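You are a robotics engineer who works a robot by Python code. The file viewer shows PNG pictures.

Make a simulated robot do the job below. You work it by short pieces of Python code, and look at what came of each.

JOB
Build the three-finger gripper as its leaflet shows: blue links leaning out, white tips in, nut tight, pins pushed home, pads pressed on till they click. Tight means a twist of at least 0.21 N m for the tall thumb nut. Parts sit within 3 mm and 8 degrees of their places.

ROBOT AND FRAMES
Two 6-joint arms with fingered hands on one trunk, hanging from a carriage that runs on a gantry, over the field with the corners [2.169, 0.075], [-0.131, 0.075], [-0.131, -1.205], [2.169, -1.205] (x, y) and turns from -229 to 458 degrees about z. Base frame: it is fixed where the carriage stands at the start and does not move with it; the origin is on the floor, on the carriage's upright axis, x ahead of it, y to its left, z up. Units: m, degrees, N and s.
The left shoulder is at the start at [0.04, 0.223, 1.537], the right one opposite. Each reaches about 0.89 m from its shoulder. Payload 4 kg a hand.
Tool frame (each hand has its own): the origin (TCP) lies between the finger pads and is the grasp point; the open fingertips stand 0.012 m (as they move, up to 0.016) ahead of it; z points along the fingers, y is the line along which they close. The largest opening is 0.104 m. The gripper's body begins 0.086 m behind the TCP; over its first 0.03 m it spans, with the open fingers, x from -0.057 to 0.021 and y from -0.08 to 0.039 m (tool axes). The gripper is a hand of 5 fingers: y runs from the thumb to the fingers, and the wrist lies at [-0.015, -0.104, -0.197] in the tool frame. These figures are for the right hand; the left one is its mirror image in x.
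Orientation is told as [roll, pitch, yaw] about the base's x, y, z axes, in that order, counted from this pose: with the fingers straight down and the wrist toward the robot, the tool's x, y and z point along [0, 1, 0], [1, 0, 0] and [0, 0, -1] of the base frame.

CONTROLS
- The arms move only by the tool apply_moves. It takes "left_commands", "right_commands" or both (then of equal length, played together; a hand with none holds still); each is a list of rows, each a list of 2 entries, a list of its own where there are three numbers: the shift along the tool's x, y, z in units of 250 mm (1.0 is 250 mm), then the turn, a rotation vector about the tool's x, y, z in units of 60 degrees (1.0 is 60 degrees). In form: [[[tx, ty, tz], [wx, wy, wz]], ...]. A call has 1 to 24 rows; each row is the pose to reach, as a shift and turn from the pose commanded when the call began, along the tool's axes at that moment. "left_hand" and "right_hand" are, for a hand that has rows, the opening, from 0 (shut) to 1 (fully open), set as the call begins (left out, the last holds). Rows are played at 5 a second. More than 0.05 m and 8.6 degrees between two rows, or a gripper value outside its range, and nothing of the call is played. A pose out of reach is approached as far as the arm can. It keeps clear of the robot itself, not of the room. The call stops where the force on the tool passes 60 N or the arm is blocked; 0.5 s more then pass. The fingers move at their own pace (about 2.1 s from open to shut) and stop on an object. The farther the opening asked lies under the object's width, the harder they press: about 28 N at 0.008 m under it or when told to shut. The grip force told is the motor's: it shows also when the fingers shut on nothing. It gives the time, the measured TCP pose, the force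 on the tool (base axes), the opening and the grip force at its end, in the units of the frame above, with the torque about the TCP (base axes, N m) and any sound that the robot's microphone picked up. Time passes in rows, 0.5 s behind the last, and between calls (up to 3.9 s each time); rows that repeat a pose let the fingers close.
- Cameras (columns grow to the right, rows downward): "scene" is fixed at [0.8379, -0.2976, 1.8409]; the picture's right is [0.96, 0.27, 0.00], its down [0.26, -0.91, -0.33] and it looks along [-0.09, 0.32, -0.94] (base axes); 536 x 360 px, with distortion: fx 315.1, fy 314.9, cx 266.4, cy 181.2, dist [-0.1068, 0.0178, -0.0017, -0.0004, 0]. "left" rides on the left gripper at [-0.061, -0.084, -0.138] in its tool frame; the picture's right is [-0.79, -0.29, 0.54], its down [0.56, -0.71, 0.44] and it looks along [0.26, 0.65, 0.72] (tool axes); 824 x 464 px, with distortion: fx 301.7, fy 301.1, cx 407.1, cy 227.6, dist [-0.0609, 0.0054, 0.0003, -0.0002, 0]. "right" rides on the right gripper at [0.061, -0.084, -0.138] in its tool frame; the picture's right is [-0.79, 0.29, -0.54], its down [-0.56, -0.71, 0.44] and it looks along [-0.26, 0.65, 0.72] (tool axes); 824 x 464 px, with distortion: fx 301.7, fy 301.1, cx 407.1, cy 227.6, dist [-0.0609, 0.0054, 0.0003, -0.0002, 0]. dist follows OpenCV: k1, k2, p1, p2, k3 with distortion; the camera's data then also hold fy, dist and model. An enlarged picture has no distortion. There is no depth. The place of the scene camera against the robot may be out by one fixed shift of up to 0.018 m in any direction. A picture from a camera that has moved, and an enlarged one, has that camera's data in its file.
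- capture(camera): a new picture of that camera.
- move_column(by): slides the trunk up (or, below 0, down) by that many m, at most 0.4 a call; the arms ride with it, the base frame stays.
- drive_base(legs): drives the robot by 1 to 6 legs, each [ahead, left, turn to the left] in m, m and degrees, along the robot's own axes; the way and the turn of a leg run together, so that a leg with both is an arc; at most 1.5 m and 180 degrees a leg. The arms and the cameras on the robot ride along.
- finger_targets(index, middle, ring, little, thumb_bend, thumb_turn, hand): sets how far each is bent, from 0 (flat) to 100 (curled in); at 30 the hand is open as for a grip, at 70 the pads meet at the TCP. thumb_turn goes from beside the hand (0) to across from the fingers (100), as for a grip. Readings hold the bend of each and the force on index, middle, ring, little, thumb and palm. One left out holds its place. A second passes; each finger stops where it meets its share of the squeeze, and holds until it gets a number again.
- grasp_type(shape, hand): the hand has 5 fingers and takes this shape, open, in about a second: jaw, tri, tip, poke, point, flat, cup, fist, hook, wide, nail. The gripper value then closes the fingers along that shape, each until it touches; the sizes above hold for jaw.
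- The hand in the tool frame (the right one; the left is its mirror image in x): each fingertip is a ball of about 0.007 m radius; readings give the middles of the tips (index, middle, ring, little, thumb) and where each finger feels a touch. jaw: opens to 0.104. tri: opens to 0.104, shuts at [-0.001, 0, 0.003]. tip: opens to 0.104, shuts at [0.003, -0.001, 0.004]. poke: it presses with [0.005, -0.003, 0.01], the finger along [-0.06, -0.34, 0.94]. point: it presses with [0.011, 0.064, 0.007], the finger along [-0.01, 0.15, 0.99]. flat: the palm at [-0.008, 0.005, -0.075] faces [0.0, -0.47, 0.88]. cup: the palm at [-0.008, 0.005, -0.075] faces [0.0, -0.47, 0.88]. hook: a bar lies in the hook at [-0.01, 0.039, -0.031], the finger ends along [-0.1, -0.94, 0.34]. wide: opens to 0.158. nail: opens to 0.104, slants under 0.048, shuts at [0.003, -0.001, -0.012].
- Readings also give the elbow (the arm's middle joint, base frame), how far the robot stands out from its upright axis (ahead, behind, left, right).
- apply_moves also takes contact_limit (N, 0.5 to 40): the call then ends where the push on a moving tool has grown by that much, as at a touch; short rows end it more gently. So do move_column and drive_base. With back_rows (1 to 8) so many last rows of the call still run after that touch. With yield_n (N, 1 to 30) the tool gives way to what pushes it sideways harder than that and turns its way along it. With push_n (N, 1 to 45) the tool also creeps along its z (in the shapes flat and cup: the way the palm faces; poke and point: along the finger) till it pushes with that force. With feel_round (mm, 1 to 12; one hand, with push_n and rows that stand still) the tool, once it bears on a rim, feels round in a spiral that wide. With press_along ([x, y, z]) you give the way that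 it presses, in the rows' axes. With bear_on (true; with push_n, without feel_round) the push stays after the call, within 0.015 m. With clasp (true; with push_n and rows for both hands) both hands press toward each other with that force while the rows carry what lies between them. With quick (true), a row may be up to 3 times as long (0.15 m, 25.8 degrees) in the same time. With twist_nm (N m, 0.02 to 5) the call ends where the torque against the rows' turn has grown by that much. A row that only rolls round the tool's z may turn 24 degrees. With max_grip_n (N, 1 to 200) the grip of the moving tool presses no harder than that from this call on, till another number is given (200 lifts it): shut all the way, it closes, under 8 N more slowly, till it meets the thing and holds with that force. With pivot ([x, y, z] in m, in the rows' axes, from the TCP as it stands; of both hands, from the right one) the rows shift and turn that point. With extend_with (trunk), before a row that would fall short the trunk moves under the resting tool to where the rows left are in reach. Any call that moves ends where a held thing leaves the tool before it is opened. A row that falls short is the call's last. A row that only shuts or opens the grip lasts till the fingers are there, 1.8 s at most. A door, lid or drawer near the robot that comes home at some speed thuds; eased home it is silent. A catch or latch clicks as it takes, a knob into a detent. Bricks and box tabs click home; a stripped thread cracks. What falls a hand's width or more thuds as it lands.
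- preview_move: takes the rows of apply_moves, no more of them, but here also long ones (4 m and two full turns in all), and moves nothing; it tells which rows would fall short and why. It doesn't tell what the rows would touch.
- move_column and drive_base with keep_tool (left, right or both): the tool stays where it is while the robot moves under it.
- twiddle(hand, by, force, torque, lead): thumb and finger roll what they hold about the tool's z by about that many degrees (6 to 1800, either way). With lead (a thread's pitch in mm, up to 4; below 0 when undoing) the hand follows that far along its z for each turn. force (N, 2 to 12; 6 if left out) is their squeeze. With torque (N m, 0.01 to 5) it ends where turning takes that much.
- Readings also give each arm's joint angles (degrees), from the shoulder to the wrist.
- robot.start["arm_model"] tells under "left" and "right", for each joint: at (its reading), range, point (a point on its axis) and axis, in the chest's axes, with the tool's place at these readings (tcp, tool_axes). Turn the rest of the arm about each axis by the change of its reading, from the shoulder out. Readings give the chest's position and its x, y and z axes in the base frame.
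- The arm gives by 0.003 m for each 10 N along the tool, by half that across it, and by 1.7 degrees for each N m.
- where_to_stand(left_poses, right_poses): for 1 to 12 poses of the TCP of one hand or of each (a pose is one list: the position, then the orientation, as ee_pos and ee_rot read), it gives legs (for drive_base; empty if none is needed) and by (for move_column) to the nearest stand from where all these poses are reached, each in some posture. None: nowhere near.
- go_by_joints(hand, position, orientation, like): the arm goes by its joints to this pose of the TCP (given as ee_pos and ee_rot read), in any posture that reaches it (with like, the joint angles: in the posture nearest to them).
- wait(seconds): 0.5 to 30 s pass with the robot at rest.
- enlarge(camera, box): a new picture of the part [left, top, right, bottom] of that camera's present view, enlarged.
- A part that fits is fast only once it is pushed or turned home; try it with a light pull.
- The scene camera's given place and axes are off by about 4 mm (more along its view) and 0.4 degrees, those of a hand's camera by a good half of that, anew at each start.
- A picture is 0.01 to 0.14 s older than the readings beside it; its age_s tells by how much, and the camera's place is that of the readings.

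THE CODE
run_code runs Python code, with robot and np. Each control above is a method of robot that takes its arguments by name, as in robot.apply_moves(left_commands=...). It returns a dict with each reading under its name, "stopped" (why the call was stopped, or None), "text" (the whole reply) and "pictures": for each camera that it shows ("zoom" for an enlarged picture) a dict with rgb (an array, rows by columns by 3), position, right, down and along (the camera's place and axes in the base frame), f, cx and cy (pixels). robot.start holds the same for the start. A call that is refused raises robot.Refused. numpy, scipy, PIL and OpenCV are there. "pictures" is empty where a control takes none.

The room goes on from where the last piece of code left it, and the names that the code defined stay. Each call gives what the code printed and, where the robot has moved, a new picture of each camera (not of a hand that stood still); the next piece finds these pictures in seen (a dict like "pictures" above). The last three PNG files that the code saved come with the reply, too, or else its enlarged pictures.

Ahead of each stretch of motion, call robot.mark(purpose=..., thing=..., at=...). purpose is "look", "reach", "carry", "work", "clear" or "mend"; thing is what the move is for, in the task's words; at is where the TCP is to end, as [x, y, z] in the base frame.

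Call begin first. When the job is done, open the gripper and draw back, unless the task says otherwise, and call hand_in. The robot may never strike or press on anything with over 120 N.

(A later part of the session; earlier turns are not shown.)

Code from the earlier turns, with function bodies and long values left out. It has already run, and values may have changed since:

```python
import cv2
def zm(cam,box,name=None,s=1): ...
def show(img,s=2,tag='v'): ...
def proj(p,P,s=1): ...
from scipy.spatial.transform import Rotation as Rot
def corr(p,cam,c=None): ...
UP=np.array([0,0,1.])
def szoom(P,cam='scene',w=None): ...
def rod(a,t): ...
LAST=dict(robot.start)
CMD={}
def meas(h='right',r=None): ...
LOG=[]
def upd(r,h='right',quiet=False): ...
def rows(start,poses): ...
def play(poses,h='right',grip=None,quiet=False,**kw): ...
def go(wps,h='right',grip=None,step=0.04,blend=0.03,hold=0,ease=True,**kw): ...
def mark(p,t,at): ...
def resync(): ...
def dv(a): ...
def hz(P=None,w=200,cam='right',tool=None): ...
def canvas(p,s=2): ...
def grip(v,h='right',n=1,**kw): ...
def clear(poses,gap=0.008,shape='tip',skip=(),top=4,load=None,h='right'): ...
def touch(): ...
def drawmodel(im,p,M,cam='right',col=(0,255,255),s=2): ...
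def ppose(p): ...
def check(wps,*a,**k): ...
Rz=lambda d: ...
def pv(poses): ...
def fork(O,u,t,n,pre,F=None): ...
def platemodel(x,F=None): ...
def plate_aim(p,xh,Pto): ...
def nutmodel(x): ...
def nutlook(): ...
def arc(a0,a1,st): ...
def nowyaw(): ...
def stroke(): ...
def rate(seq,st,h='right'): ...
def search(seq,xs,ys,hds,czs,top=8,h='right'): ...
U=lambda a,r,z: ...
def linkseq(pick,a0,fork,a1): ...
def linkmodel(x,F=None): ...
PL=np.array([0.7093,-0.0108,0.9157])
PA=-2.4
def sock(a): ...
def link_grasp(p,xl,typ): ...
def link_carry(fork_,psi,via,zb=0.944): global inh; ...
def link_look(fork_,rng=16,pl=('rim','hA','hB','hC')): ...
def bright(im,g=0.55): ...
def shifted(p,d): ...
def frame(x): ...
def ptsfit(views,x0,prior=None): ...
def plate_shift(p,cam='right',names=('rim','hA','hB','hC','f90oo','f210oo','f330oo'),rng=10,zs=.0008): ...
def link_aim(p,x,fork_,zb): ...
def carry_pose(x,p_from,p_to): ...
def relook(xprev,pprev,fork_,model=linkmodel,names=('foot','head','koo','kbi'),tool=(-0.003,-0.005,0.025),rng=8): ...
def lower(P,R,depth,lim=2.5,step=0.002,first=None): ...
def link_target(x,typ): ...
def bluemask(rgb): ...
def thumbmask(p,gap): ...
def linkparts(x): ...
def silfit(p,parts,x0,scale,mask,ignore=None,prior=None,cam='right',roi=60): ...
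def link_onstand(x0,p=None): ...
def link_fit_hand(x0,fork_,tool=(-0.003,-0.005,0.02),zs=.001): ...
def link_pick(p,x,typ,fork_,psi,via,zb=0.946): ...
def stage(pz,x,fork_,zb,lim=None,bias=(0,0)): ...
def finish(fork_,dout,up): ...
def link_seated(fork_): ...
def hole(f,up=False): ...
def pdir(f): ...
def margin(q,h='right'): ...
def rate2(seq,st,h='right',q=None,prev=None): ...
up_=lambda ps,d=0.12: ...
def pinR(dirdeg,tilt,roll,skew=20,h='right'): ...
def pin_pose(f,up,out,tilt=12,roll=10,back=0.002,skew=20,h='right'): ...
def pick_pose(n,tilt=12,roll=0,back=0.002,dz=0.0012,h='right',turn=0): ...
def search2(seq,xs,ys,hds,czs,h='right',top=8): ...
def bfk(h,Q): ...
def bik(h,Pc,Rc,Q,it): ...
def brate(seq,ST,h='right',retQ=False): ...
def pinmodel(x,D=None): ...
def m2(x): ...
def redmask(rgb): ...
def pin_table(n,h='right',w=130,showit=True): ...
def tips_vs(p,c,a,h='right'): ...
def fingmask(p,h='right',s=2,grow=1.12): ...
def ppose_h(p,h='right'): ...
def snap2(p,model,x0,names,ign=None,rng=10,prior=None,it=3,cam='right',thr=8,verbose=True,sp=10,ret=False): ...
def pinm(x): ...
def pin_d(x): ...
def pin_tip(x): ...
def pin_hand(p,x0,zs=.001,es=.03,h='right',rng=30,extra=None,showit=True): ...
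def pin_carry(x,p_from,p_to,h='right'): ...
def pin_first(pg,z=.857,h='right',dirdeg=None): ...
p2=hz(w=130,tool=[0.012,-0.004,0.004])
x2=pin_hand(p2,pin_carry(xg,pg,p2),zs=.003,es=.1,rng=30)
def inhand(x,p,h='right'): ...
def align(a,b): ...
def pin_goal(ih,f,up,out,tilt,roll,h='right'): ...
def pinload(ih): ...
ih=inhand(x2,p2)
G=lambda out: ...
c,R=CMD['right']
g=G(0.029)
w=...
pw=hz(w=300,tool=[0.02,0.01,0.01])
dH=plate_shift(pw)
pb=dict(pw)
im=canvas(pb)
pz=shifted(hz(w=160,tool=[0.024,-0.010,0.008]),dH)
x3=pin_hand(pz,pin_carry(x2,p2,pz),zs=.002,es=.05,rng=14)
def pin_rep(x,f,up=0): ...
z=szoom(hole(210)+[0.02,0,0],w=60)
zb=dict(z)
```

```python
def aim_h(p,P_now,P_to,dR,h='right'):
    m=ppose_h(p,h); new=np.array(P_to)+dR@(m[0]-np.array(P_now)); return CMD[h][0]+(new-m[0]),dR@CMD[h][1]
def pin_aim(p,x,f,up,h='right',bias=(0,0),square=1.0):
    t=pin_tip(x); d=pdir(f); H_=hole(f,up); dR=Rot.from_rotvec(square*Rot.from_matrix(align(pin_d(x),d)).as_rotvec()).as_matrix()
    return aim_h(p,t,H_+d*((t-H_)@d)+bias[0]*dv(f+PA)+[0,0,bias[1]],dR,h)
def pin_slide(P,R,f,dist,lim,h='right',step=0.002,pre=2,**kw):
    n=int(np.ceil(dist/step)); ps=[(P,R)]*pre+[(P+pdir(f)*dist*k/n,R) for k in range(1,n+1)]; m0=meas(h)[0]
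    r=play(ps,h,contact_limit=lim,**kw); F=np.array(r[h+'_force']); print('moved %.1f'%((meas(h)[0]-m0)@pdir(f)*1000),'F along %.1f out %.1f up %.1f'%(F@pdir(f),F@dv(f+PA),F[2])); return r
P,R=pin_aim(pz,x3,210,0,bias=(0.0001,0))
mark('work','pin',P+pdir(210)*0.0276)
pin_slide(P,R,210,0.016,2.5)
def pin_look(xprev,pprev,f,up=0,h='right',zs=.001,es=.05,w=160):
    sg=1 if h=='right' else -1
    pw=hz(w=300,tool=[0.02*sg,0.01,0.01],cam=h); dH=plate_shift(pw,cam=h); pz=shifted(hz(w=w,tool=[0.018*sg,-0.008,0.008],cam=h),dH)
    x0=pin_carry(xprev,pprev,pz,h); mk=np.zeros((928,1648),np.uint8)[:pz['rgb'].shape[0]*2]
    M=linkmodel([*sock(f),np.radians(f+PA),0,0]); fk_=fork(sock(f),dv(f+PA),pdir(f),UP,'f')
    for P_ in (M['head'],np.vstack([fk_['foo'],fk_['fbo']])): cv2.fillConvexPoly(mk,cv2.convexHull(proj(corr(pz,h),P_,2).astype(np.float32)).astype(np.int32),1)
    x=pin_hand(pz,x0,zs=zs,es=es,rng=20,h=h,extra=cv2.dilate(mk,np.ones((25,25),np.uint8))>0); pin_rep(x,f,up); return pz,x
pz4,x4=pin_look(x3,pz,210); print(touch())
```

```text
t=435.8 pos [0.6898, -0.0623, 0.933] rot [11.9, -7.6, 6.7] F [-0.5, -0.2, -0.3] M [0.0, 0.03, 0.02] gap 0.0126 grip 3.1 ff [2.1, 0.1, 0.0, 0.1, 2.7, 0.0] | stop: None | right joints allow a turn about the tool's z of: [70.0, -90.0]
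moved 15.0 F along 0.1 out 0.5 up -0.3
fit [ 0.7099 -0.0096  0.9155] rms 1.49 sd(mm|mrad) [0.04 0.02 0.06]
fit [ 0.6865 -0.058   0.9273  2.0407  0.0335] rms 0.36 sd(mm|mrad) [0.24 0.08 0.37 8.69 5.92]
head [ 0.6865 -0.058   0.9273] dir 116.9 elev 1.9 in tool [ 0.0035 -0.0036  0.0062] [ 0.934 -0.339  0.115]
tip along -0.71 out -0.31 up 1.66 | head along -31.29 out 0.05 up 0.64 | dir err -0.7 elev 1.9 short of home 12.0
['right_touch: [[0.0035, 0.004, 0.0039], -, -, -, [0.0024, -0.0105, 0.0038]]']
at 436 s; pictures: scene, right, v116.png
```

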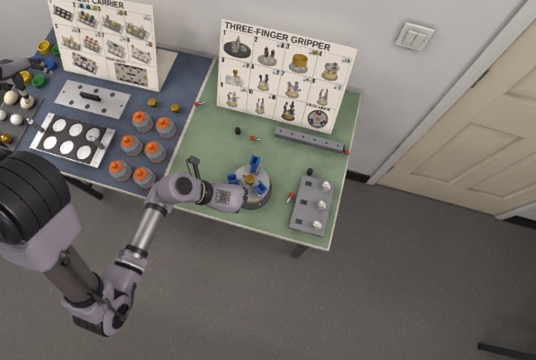

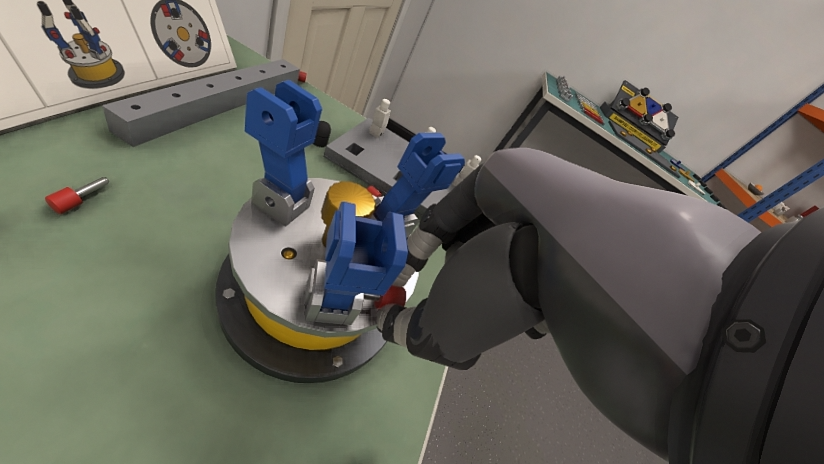

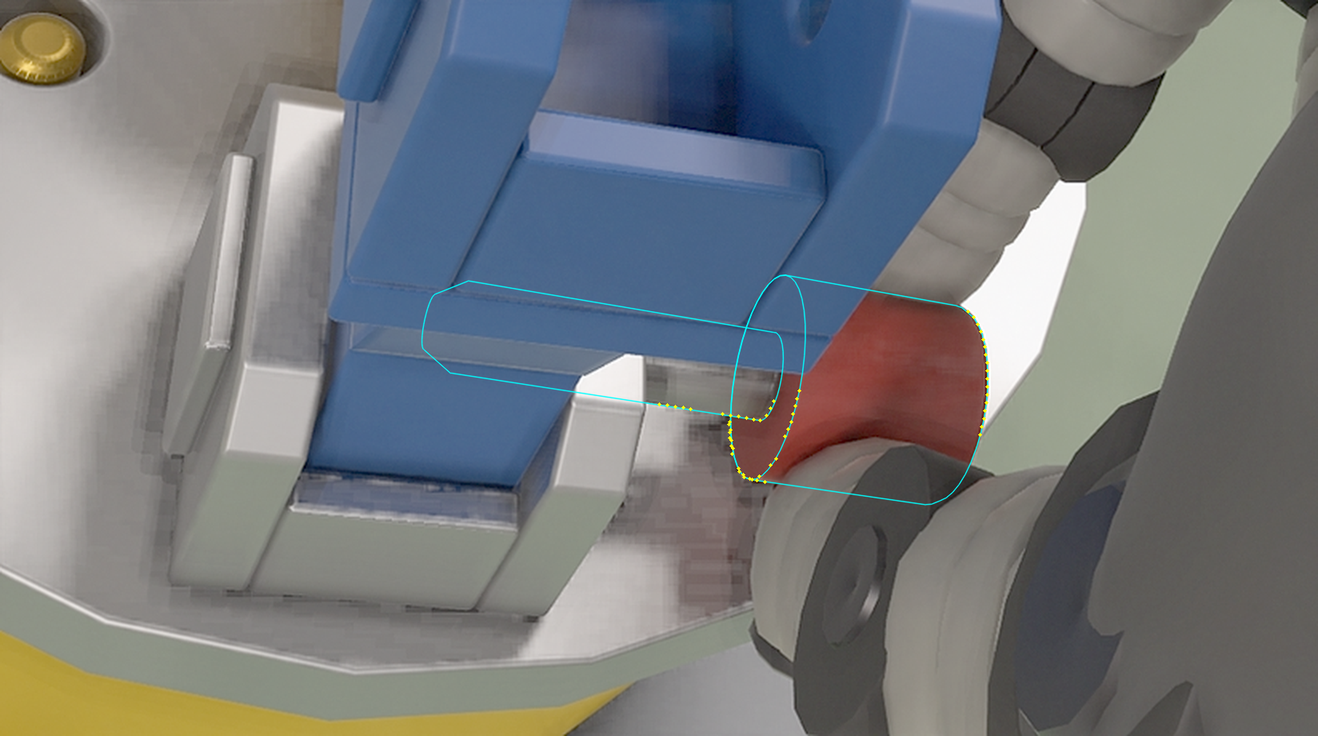

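```python
P,R=CMD['right']
pin_slide(P,R,210,0.017,6,step=0.0015,pre=2,grip=0.0,max_grip_n=12)
print(touch(),LAST['right_fingertips'])
q=hz(w=170,tool=[0.015,-0.008,0.0]); show(bright(q['rgb']),1.4)
z=szoom(hole(210)+[0.02,0,0],w=60); show(bright(z['rgb']),1.5)
```

```text
t=439.4 pos [0.6825, -0.0492, 0.9341] rot [11.8, -7.6, 6.7] F [-0.5, -3.7, 0.9] M [-0.03, 0.0, 0.01] gap 0.008 grip 11.6 ff [10.5, 0.0, 0.1, 0.1, 12.6, 0.1] | stop: stopped in row 14 (right hand): the force on the tool changed by as much as was asked; the commanded pose now lies on the row's line, as far along as the tool got | right joints allow a turn about the tool's z of: [70.0, -230.0] / stopped in row 14 (right hand): the force on the tool changed by as much as was asked; the commanded pose now lies on the row's line, as far along as the tool got
  ended 2.0 mm from aim
moved 15.0 F along -3.0 out 2.2 up 0.9
['right_touch: [[0.0053, 0.0041, 0.005], -, -, -, [0.0007, -0.0094, 0.0043]]'] [[0.0064, 0.0083, 0.0041], [-0.0104, -0.002, -0.0588], [-0.0274, -0.0047, -0.0648], [-0.0431, -0.0068, -0.0711], [-0.0011, -0.0123, 0.0015]]
at 439 s; pictures: scene, right, v117.png, v118.png
```

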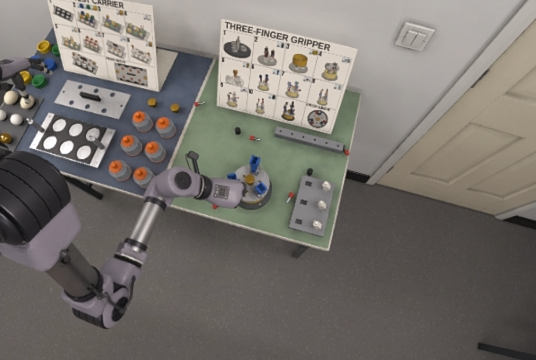

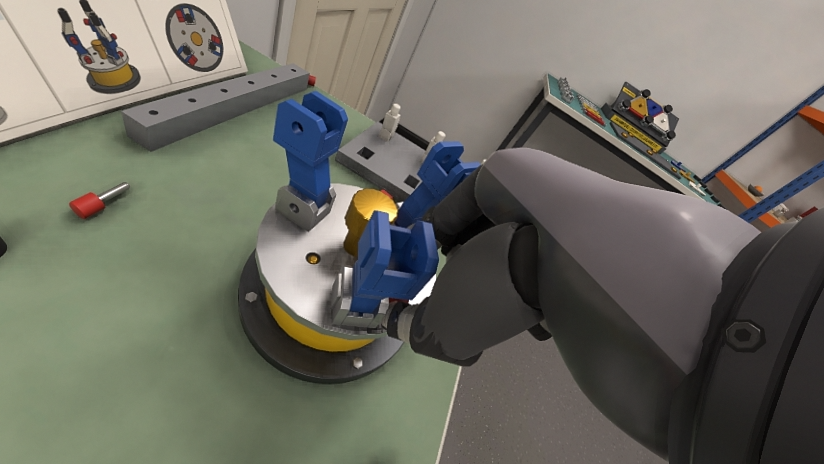

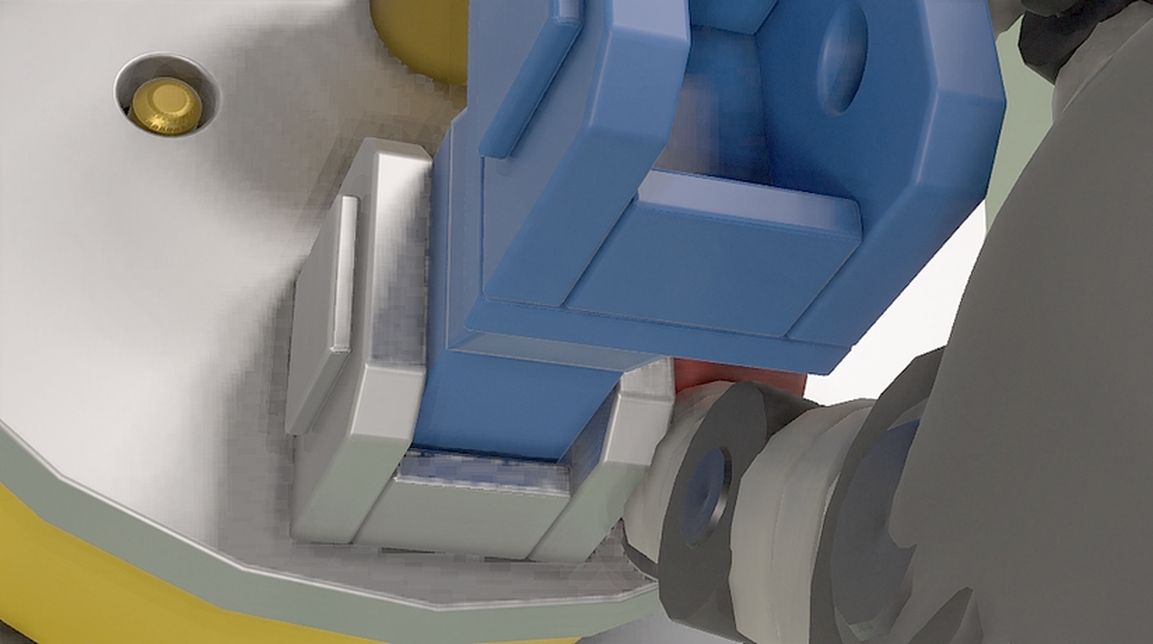

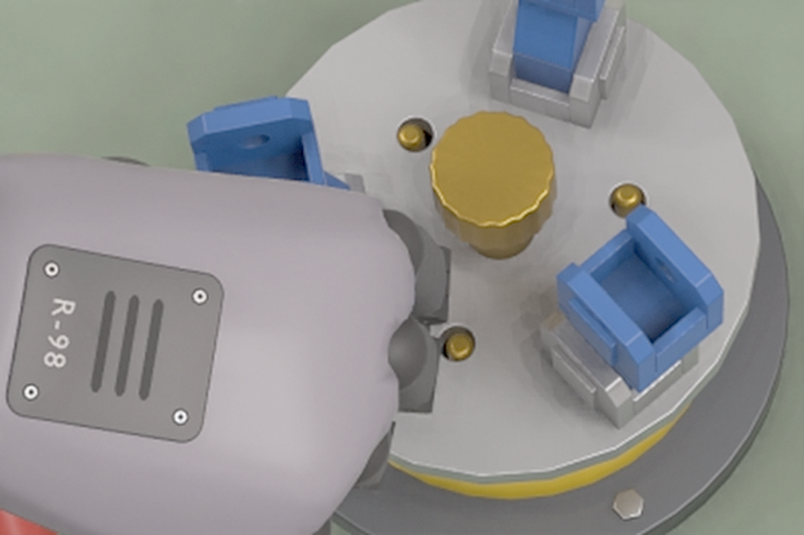

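```python
def pin_home(f,up=0,out=0): return np.r_[hole(f,up)-(0.0193+out)*pdir(f),np.radians(f+PA-90),0]
pw=hz(w=300,tool=[0.02,0.01,0.01]); dH=plate_shift(pw); q=shifted(hz(w=110,tool=[0.010,-0.006,0.004]),dH)
pb=dict(q); pb['rgb']=bright(q['rgb']); im=canvas(pb); drawmodel(im,q,pinmodel(pin_home(210))); drawmodel(im,q,{k:v for k,v in platemodel([*PL,np.radians(PA)]).items() if k.startswith('f210')},col=(255,0,255)); show(im,.8)
print(LOG[-1][-600:])
```

```text
fit [ 0.7094 -0.0102  0.9158] rms 1.47 sd(mm|mrad) [0.04 0.02 0.06]
0.0043]]
right_joint angles: [-29.0, 3.8, 0.0, 110.8, -42.6, -69.4, 97.7]
right_elbow: [0.5075, -0.4269, 1.1371]
right joints allow a turn about the tool's z of: [70.0, -230.0]
trunk travel left (down, up): [-0.626, 0.174]
robot x, y, heading: [0.2736, -0.317, 87.4]
stands out: [0.455, 0.161, 0.372, 0.439]
chest position: [0.2688, -0.3168, 1.4538]
chest axes: [[0.0423, 0.9991, -0.0005], [-0.9991, 0.0423, -0.0001], [0.0, 0.0005, 1.0]]
stopped in row 14 (right hand): the force on the tool changed by as much as was asked; the commanded pose now lies on the row's line, as far along as the tool got
at 439 s; pictures: v119.png
```

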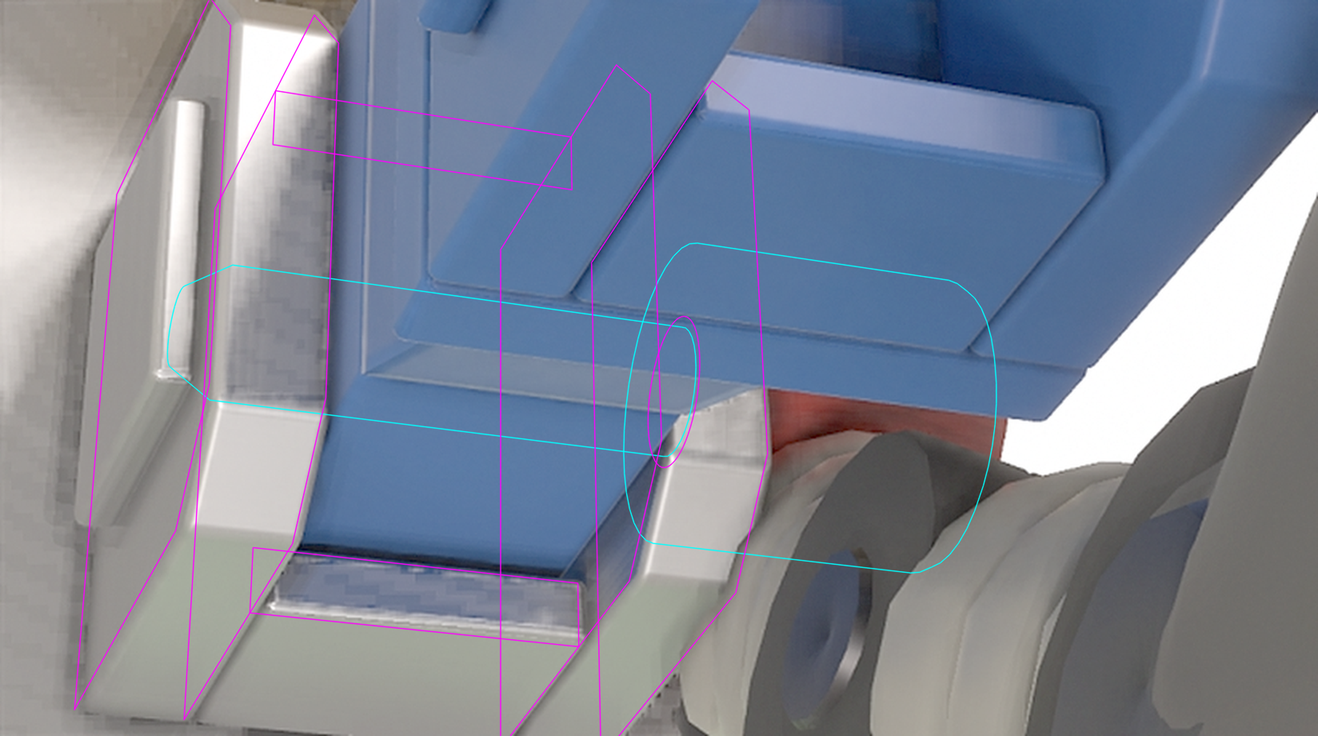

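```python
P,R=CMD['right']
pin_slide(P,R,210,0.005,8,step=0.001,pre=0); print(touch())
def pin_back(f,up=0,h='right'):
    sg=1 if h=='right' else -1
    pw=hz(w=300,tool=[0.02*sg,0.01,0.01],cam=h); dH=plate_shift(pw,cam=h); q=shifted(hz(w=110,P=pin_home(f,up)[:3],cam=h),dH)
    pb=dict(q); pb['rgb']=bright(q['rgb']); im=canvas(pb); drawmodel(im,q,pinmodel(pin_home(f,up)),cam=h)
    M=platemodel([*PL,np.radians(PA)]) if not up else linkmodel([*sock(f),np.radians(f+PA),0,0]); drawmodel(im,q,{k:v for k,v in M.items() if k.startswith('k' if up else f'f{f}')},col=(255,0,255),cam=h); show(im,.7)
pin_back(210)
P,R=CMD['right']; ps=[(P-pdir(210)*k*0.001,R) for k in range(1,8)]
F0=np.array(LAST['right_force'])@pdir(210); print('F0',F0)
```

```text
t=440.7 pos [0.6814, -0.0496, 0.9331] rot [11.5, -7.7, 6.6] F [3.8, -8.8, 1.1] M [-0.01, 0.02, 0.0] gap 0.0079 grip 12.1 ff [11.7, 0.1, 0.0, 0.1, 13.0, 0.0] | stop: None | right joints allow a turn about the tool's z of: [70.0, -230.0]
  ended 5.1 mm from aim
moved 0.2 F along -9.6 out 0.7 up 1.1
['right_touch: [[0.0044, 0.0037, 0.0053], -, -, -, [0.0004, -0.0098, 0.0021]]']
fit [ 0.7106 -0.0101  0.9151] rms 1.52 sd(mm|mrad) [0.04 0.02 0.07]
F0 -9.559116430690166
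at 441 s; pictures: scene, v120.png
```

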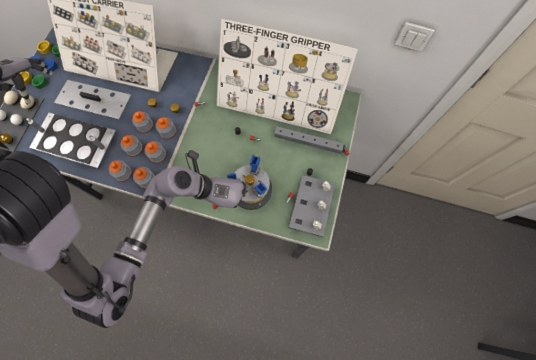

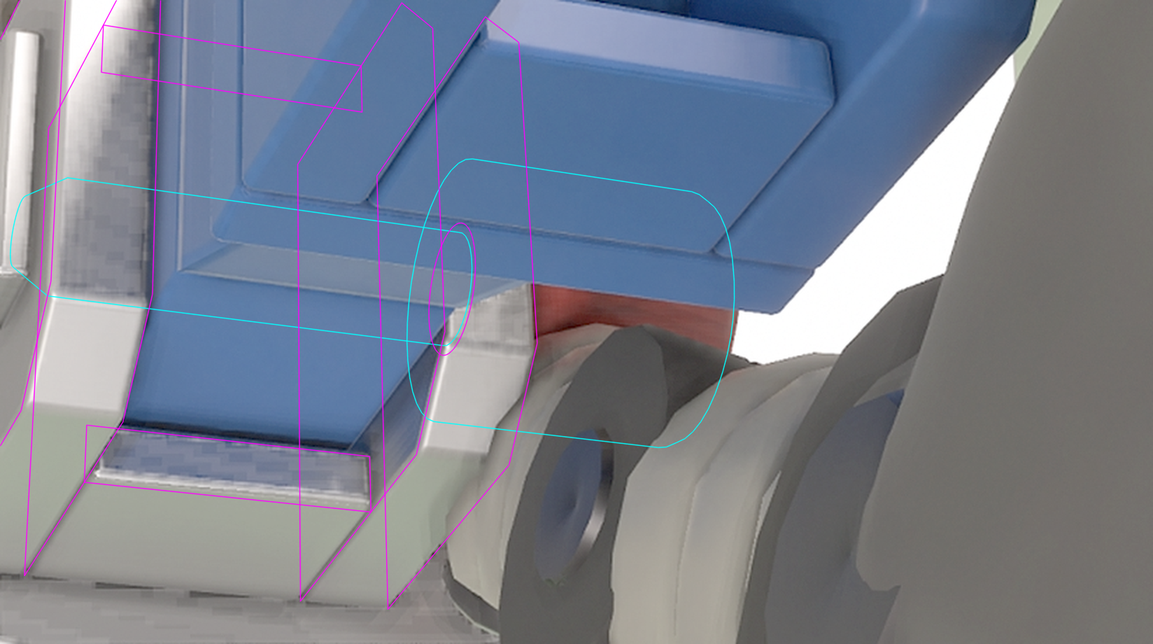

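```python
CMD['right']=(P,R)
m0=meas()[0]; ps=[(P-pdir(210)*d,R) for d in (.003,.006,.008,.009,.009,.009)]
r=upd(robot.apply_moves(right_commands=rows(CMD['right'],ps))); resync(); F=np.array(r['right_force'])
print('moved',(meas()[0]-m0)@pdir(210)*1000,'F along',F@pdir(210)); pin_back(210)
```

```text
t=441.9 pos [0.6833, -0.0512, 0.9336] rot [12.0, -7.6, 6.7] F [-1.6, 0.4, 1.7] M [0.02, 0.02, 0.05] gap 0.0075 grip 11.9 ff [11.5, 0.0, 0.0, 0.1, 13.2, 0.1] | stop: None | right joints allow a turn about the tool's z of: [70.0, -230.0]
moved -2.29818819349769 F along 1.0957550878842643
fit [ 0.7091 -0.0104  0.9147] rms 1.45 sd(mm|mrad) [0.04 0.02 0.06]
at 442 s; pictures: scene, v121.png
```

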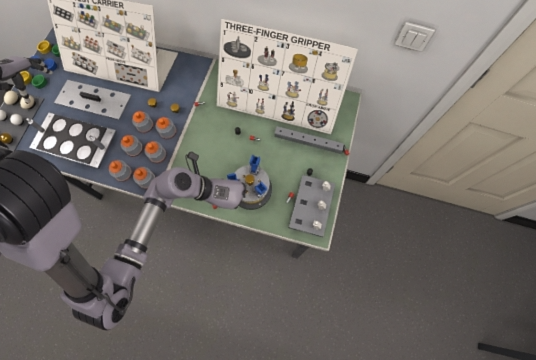

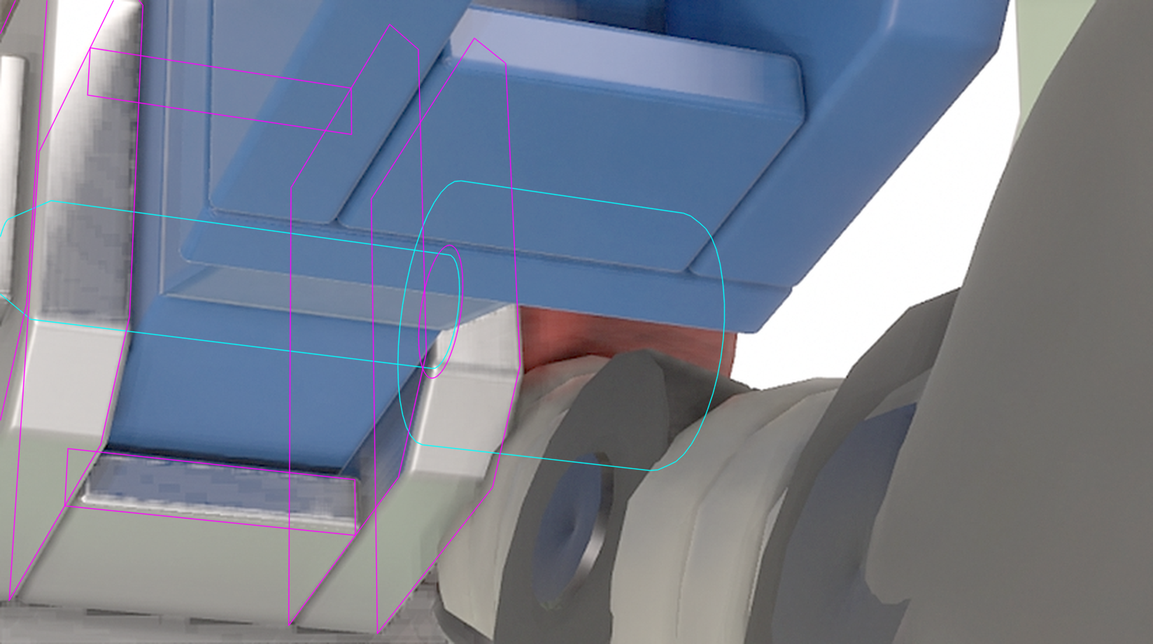

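```python
P,R=CMD['right']; m0=meas()[0]; ps=[(P-pdir(210)*d,R) for d in (.0013,.0025,.0025,.0025)]
r=upd(robot.apply_moves(right_commands=rows(CMD['right'],ps))); CMD['right']=ps[-1]; F=np.array(r['right_force'])
print('moved',(meas()[0]-m0)@pdir(210)*1000,'F along',F@pdir(210)); print([l for l in r['text'].split('\n') if 'mean' in l]); pin_back(210)
```

```text
t=442.8 pos [0.6846, -0.0528, 0.9334] rot [12.1, -7.6, 6.7] F [-2.5, 1.6, 2.7] M [0.01, 0.04, 0.07] gap 0.0075 grip 12.3 ff [11.0, 0.0, 0.0, 0.0, 12.9, 0.1] | stop: None | right joints allow a turn about the tool's z of: [70.0, -230.0]
moved -2.0202105724257464 F along 2.5761658145695976
['left_mean force: [-0.45, -0.09, -0.18]', 'right_mean force: [-2.83, 1.79, 2.98]']
fit [ 0.7085 -0.0104  0.9153] rms 1.73 sd(mm|mrad) [0.04 0.03 0.08]
at 443 s; pictures: scene, v122.png
```

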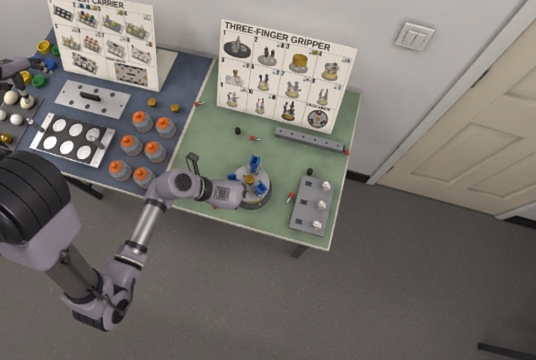

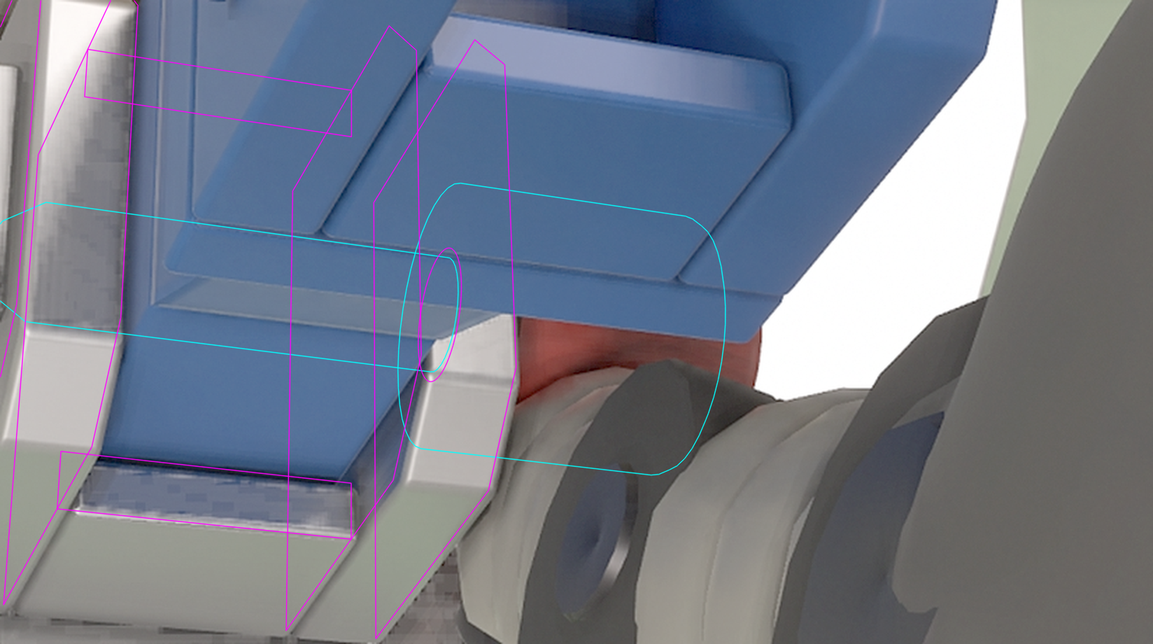

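```python
P,R=CMD['right']; d=pdir(210); pc=P+R@np.array([.003,-.002,.004]); dR=Rz(-3)
P1=pc-0.003*d+0.0005*dv(207.6)+[0,0,.0004]-dR@R@np.array([.003,-.002,.004])
mark('work','pin',P1+0.005*d)
play([(P,R),(P,R),(P1,dR@R)],grip=0.185)
grip(0.0,n=2,max_grip_n=22); print(touch(),LAST['right_fingertips']); pin_back(210)
```

```text
t=444.7 pos [0.686, -0.0559, 0.9331] rot [11.9, -7.5, 3.8] F [1.0, 0.2, -0.3] M [-0.02, 0.01, 0.0] gap 0.0198 grip 0.1 ff [0.0, 0.0, 0.1, 0.0, 0.1, 0.0] | stop: None | right joints allow a turn about the tool's z of: [60.0, -240.0]
t=446.2 pos [0.686, -0.0559, 0.9336] rot [11.9, -7.6, 3.8] F [-1.1, -1.3, 2.4] M [0.0, 0.02, -0.01] gap 0.009 grip 22.1 ff [16.7, 0.0, 0.1, 0.0, 18.5, 0.1] | stop: None | right joints allow a turn about the tool's z of: [60.0, -240.0]
['right_touch: [[0.0035, 0.0054, 0.004], -, -, -, [0.0002, -0.0048, 0.0039]]'] [[0.0061, 0.0088, 0.0029], [-0.0094, -0.0044, -0.0545], [-0.0264, -0.0069, -0.0617], [-0.0418, -0.0091, -0.0669], [-0.0018, -0.01, 0.0027]]
fit [ 0.7082 -0.0106  0.916 ] rms 1.39 sd(mm|mrad) [0.04 0.02 0.06]
at 446 s; pictures: scene, right, v123.png
```

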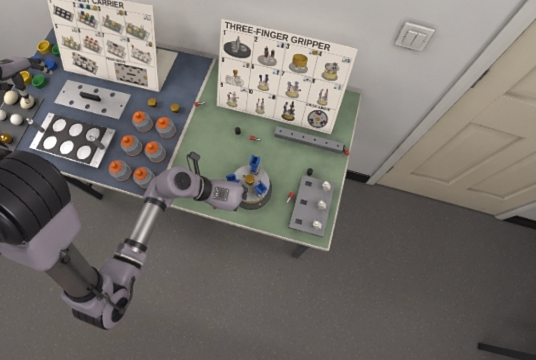

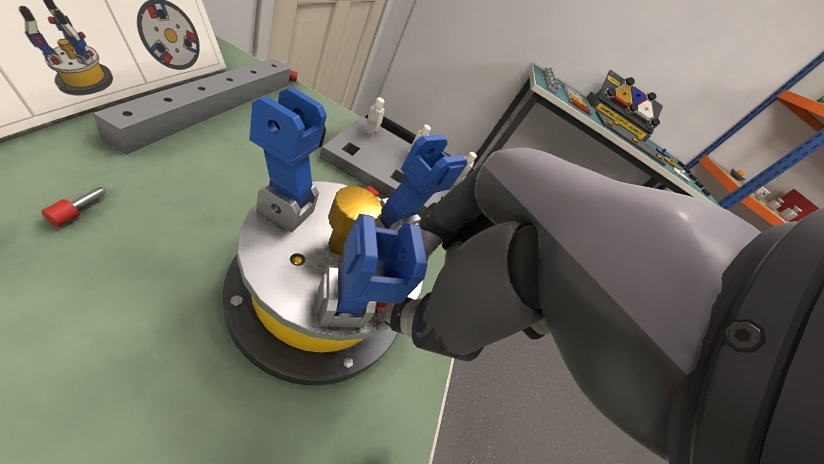

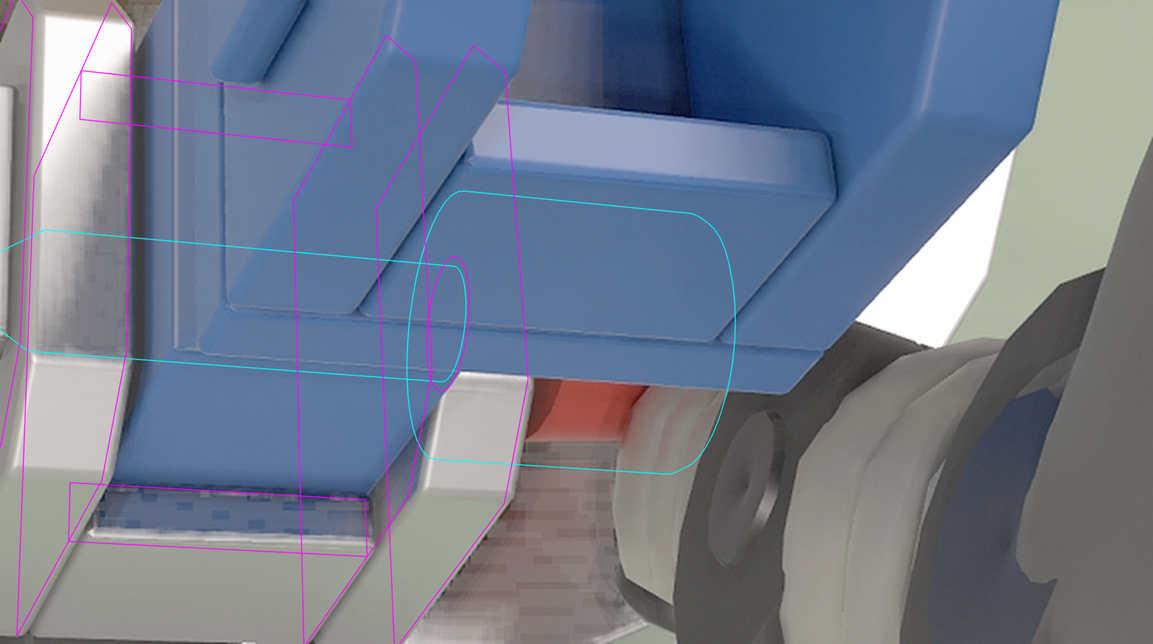

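```python
P,R=CMD['right']; P=P+0.0005*dv(207.6)+[0,0,.0006]
r=pin_slide(P,R,210,0.014,16,step=0.0014,pre=1); print(touch(),LAST['right_fingertips']); pin_back(210); Pend=P+0.014*pdir(210)
```

```text
t=448.7 pos [0.6814, -0.0512, 0.9369] rot [11.5, -7.5, 3.5] F [3.5, -11.9, 9.2] M [-0.07, -0.04, -0.06] gap 0.007 grip 21.9 ff [16.7, 0.1, 0.0, 0.1, 17.9, 0.0] | stop: None | right joints allow a turn about the tool's z of: [60.0, -230.0]
  ended 8.0 mm from aim
moved 6.3 F along -12.2 out 2.4 up 9.2
['right_touch: [[0.0023, 0.0035, 0.0082], -, -, -, [-0.0059, -0.0044, 0.0069]]'] [[0.0061, 0.0049, 0.0025], [-0.0099, -0.0024, -0.0589], [-0.0264, -0.005, -0.0645], [-0.0426, -0.0064, -0.0701], [-0.0062, -0.002, -0.0011]]
fit [ 0.7101 -0.0101  0.9147] rms 1.58 sd(mm|mrad) [0.04 0.02 0.07]
at 449 s; pictures: scene, right, v124.png
```

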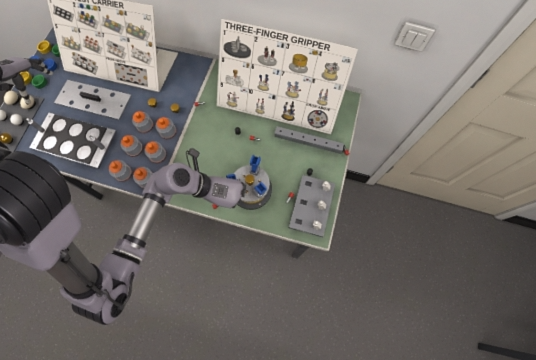

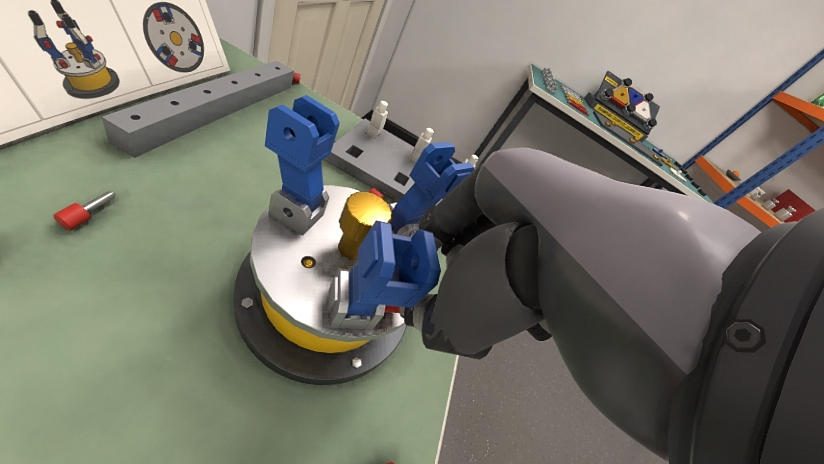

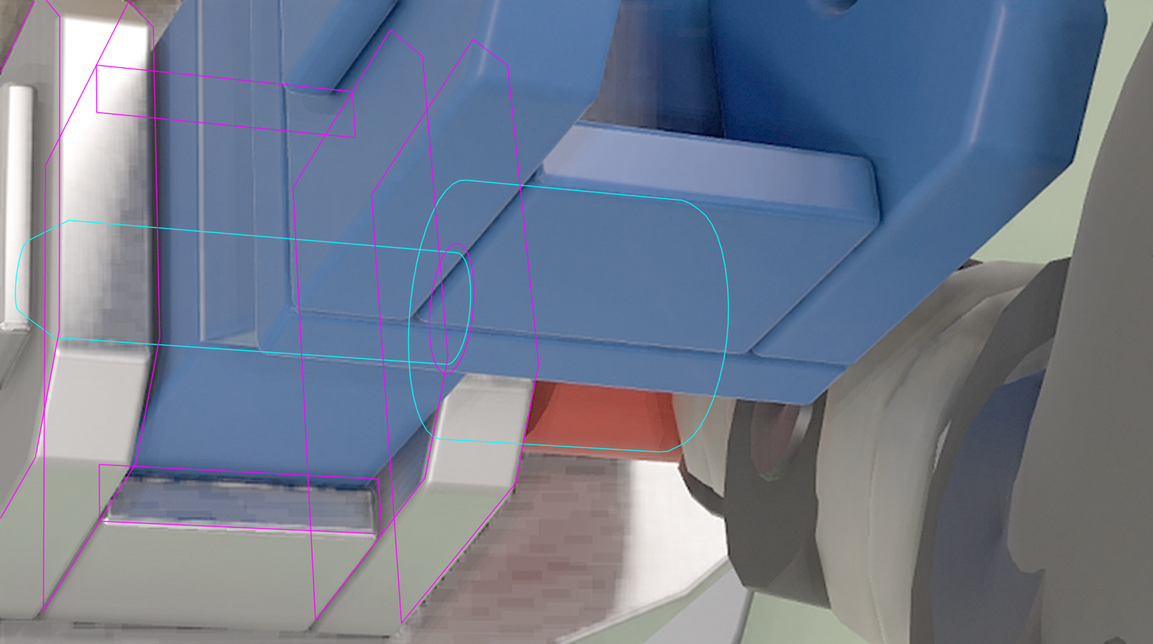

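```python
def play(poses,h='right',grip=None,quiet=False,**kw):
    r=None
    while poses:
        n=len(poses) if len(poses)<=24 else min(24,(len(poses)+1)//2)
        tot=np.cumsum([np.degrees(Rot.from_matrix(a[1].T@b[1]).magnitude()) for a,b in zip([CMD[h]]+poses[:n-1],poses[:n])])
        n=min(n,int((tot<175).sum())); part,poses=poses[:n],poses[n:]
        a={h+'_commands':rows(CMD[h],part)}
        if grip is not None: a[h+'_hand']=float(grip)
        r=upd(robot.apply_moves(**a,**kw),h,quiet); m=meas(h); off=np.linalg.norm(m[0]-part[-1][0]); F=np.linalg.norm(r[h+'_force'])
        if r['stopped'] or 'push_n' in kw or 'yield_n' in kw or (off>0.004 and F<3):
            CMD[h]=(m[0],part[-1][1] if np.degrees(Rot.from_matrix(m[1].T@part[-1][1]).magnitude())<1.5 else m[1])
            if r['stopped'] or (off>0.004 and 'push_n' not in kw): print('  ended %.1f mm from aim'%(off*1000)); break
        else: CMD[h]=part[-1]
    return r
CMD['right']=(Pend,R); Pn=P1+[-0.002,0.0034,0.0007]; Rn=Rz(3)@R
play([(Pend-0.006*pdir(210)+[0,0,.001],R),(Pn-0.002*pdir(210)+[0,0,.002],R)]); 
play([(Pn-0.002*pdir(210)+[0,0,.002],R)]*2+[(Pn,Rn)],grip=0.185); pin_back(210)
grip(0.0,n=3,max_grip_n=6); print(touch(),LAST['right_fingertips'])
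```

```text
t=449.6 pos [0.6829, -0.0554, 0.9382] rot [12.0, -7.2, 3.7] F [-6.4, -1.8, 7.2] M [-0.01, 0.06, -0.02] gap 0.0073 grip 10.3 ff [0.0, 0.1, 0.1, 0.1, 0.0, 0.0] | stop: None | right joints allow a turn about the tool's z of: [60.0, -230.0]
t=452.5 pos [0.6851, -0.0543, 0.934] rot [12.1, -7.4, 6.5] F [-0.8, -0.6, -1.1] M [-0.03, 0.03, 0.01] gap 0.0191 grip 0.0 ff [0.0, 0.0, 0.0, 0.1, 0.0, 0.1] | stop: None | right joints allow a turn about the tool's z of: [70.0, -230.0]
fit [ 0.7083 -0.0104  0.9149] rms 1.48 sd(mm|mrad) [0.04 0.02 0.05]
t=454.2 pos [0.6849, -0.0546, 0.9339] rot [12.1, -7.4, 6.5] F [0.8, 0.4, 1.2] M [0.01, 0.02, 0.03] gap 0.0093 grip 5.9 ff [4.7, 0.0, 0.0, 0.1, 4.4, 0.1] | stop: None | right joints allow a turn about the tool's z of: [70.0, -230.0]
['right_touch: [[0.004, 0.0047, 0.005], -, -, -, [0.0012, -0.0082, 0.004]]'] [[0.0061, 0.0089, 0.0041], [-0.0102, -0.0036, -0.0556], [-0.0276, -0.0059, -0.0638], [-0.0426, -0.0092, -0.0677], [-0.0008, -0.013, 0.0012]]
at 454 s; pictures: scene, right, v125.png
```

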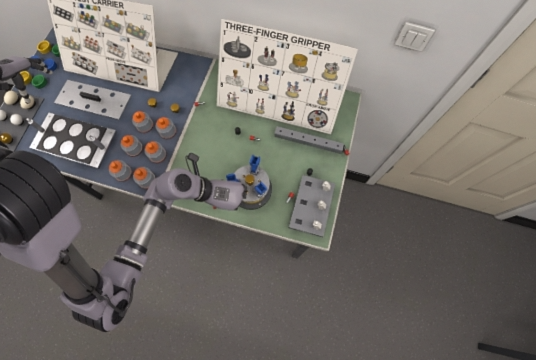

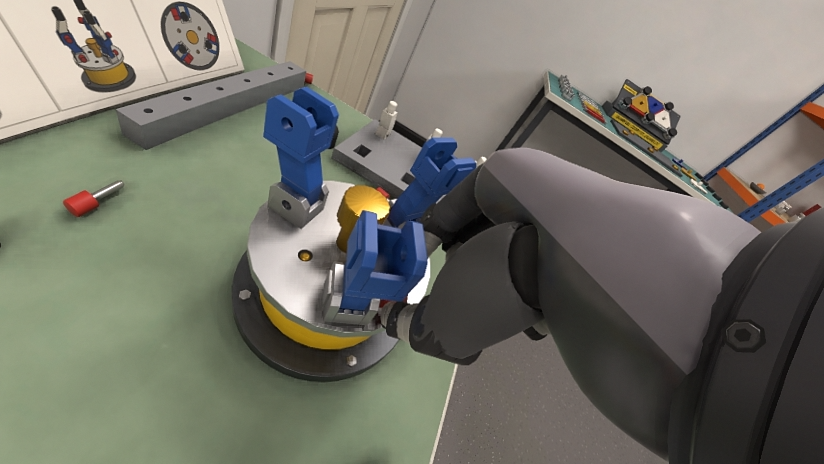

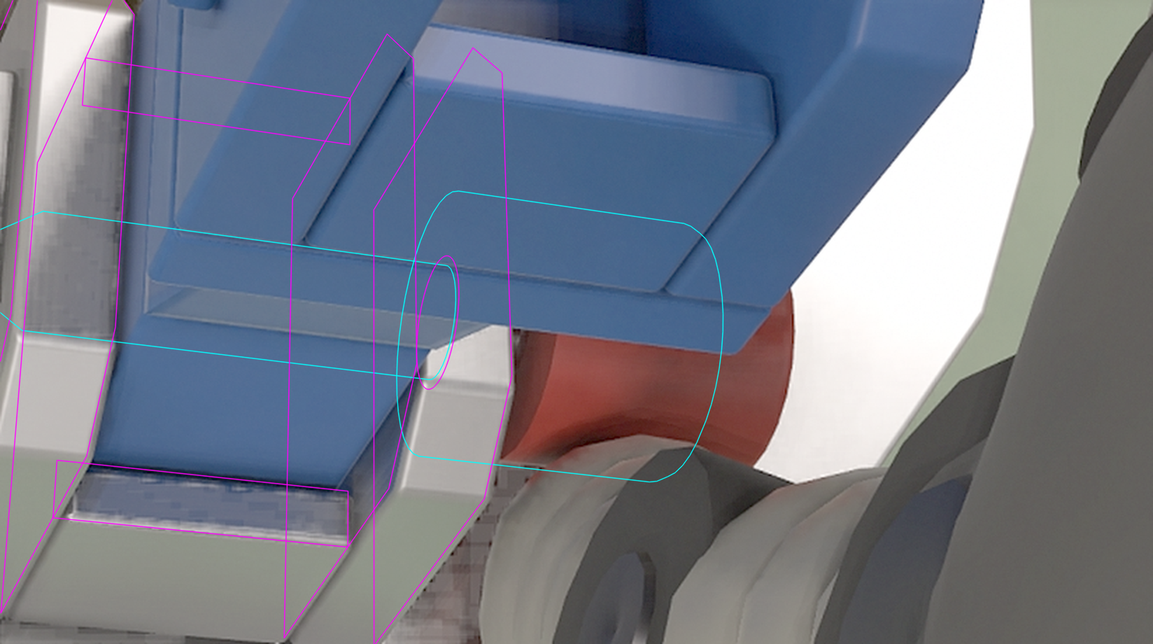

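```python
def meanF(r,h='right'):
    return np.array(r.get(h+'_mean force',r[h+'_force']))
P,R=CMD['right']; d=pdir(210); m0=meas()[0]
for k in (0.0018,0.0033,0.0048,0.0068):
    r=play([(P+k*d,R)]*4,quiet=True); F=meanF(r); print(k,'moved %.1f'%((meas()[0]-m0)@d*1000),'F along %.2f out %.2f up %.2f'%(F@d,F@dv(207.6),F[2]),r['right_finger forces'],r['stopped'],[l for l in r['text'].split('\n') if 'sound' in l or 'heard' in l or 'click' in l])
pin_back(210)
```

```text
0.0018 moved 2.4 F along -0.99 out 0.53 up 0.75 [4.6, 0.0, 0.1, 0.0, 5.2, 0.0] None []
0.0033 moved 3.6 F along -1.39 out 0.62 up 1.16 [4.6, 0.0, 0.0, 0.0, 5.5, 0.0] None []
0.0048 moved 5.2 F along -2.14 out 0.71 up 1.03 [4.5, 0.0, 0.0, 0.0, 5.9, 0.0] None []
0.0068 moved 6.1 F along -3.79 out 1.61 up 1.66 [4.5, 0.0, 0.1, 0.0, 6.6, 0.1] None []
fit [ 0.7094 -0.0106  0.915 ] rms 1.61 sd(mm|mrad) [0.04 0.02 0.07]
at 458 s; pictures: scene, right, v126.png
```

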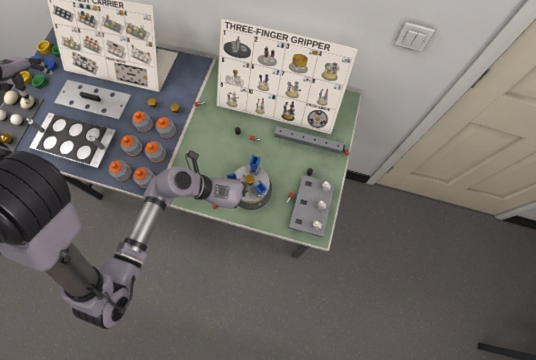

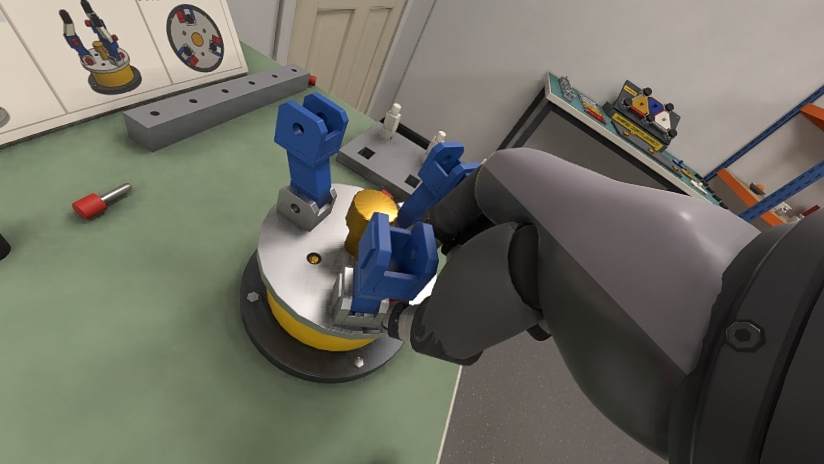

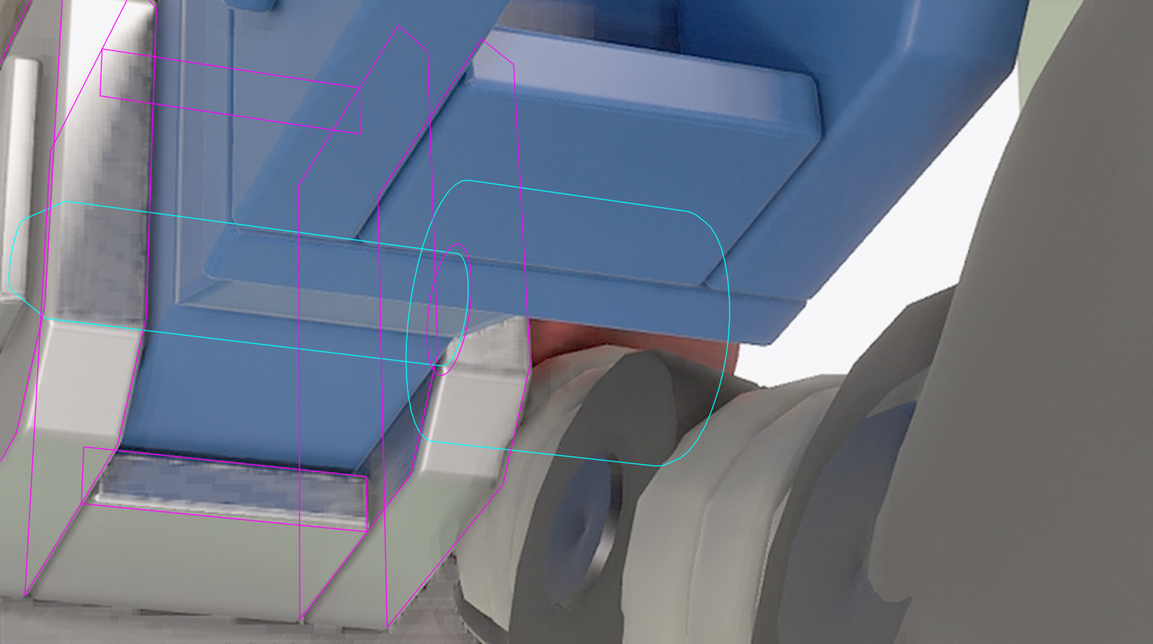

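```python
a=zm('scene',[270,62,335,105]); show(a,2)
b=zm('scene',[215,78,300,128]); show(b,2)
```

```text
at 458 s; pictures: v127.png, v128.png
```

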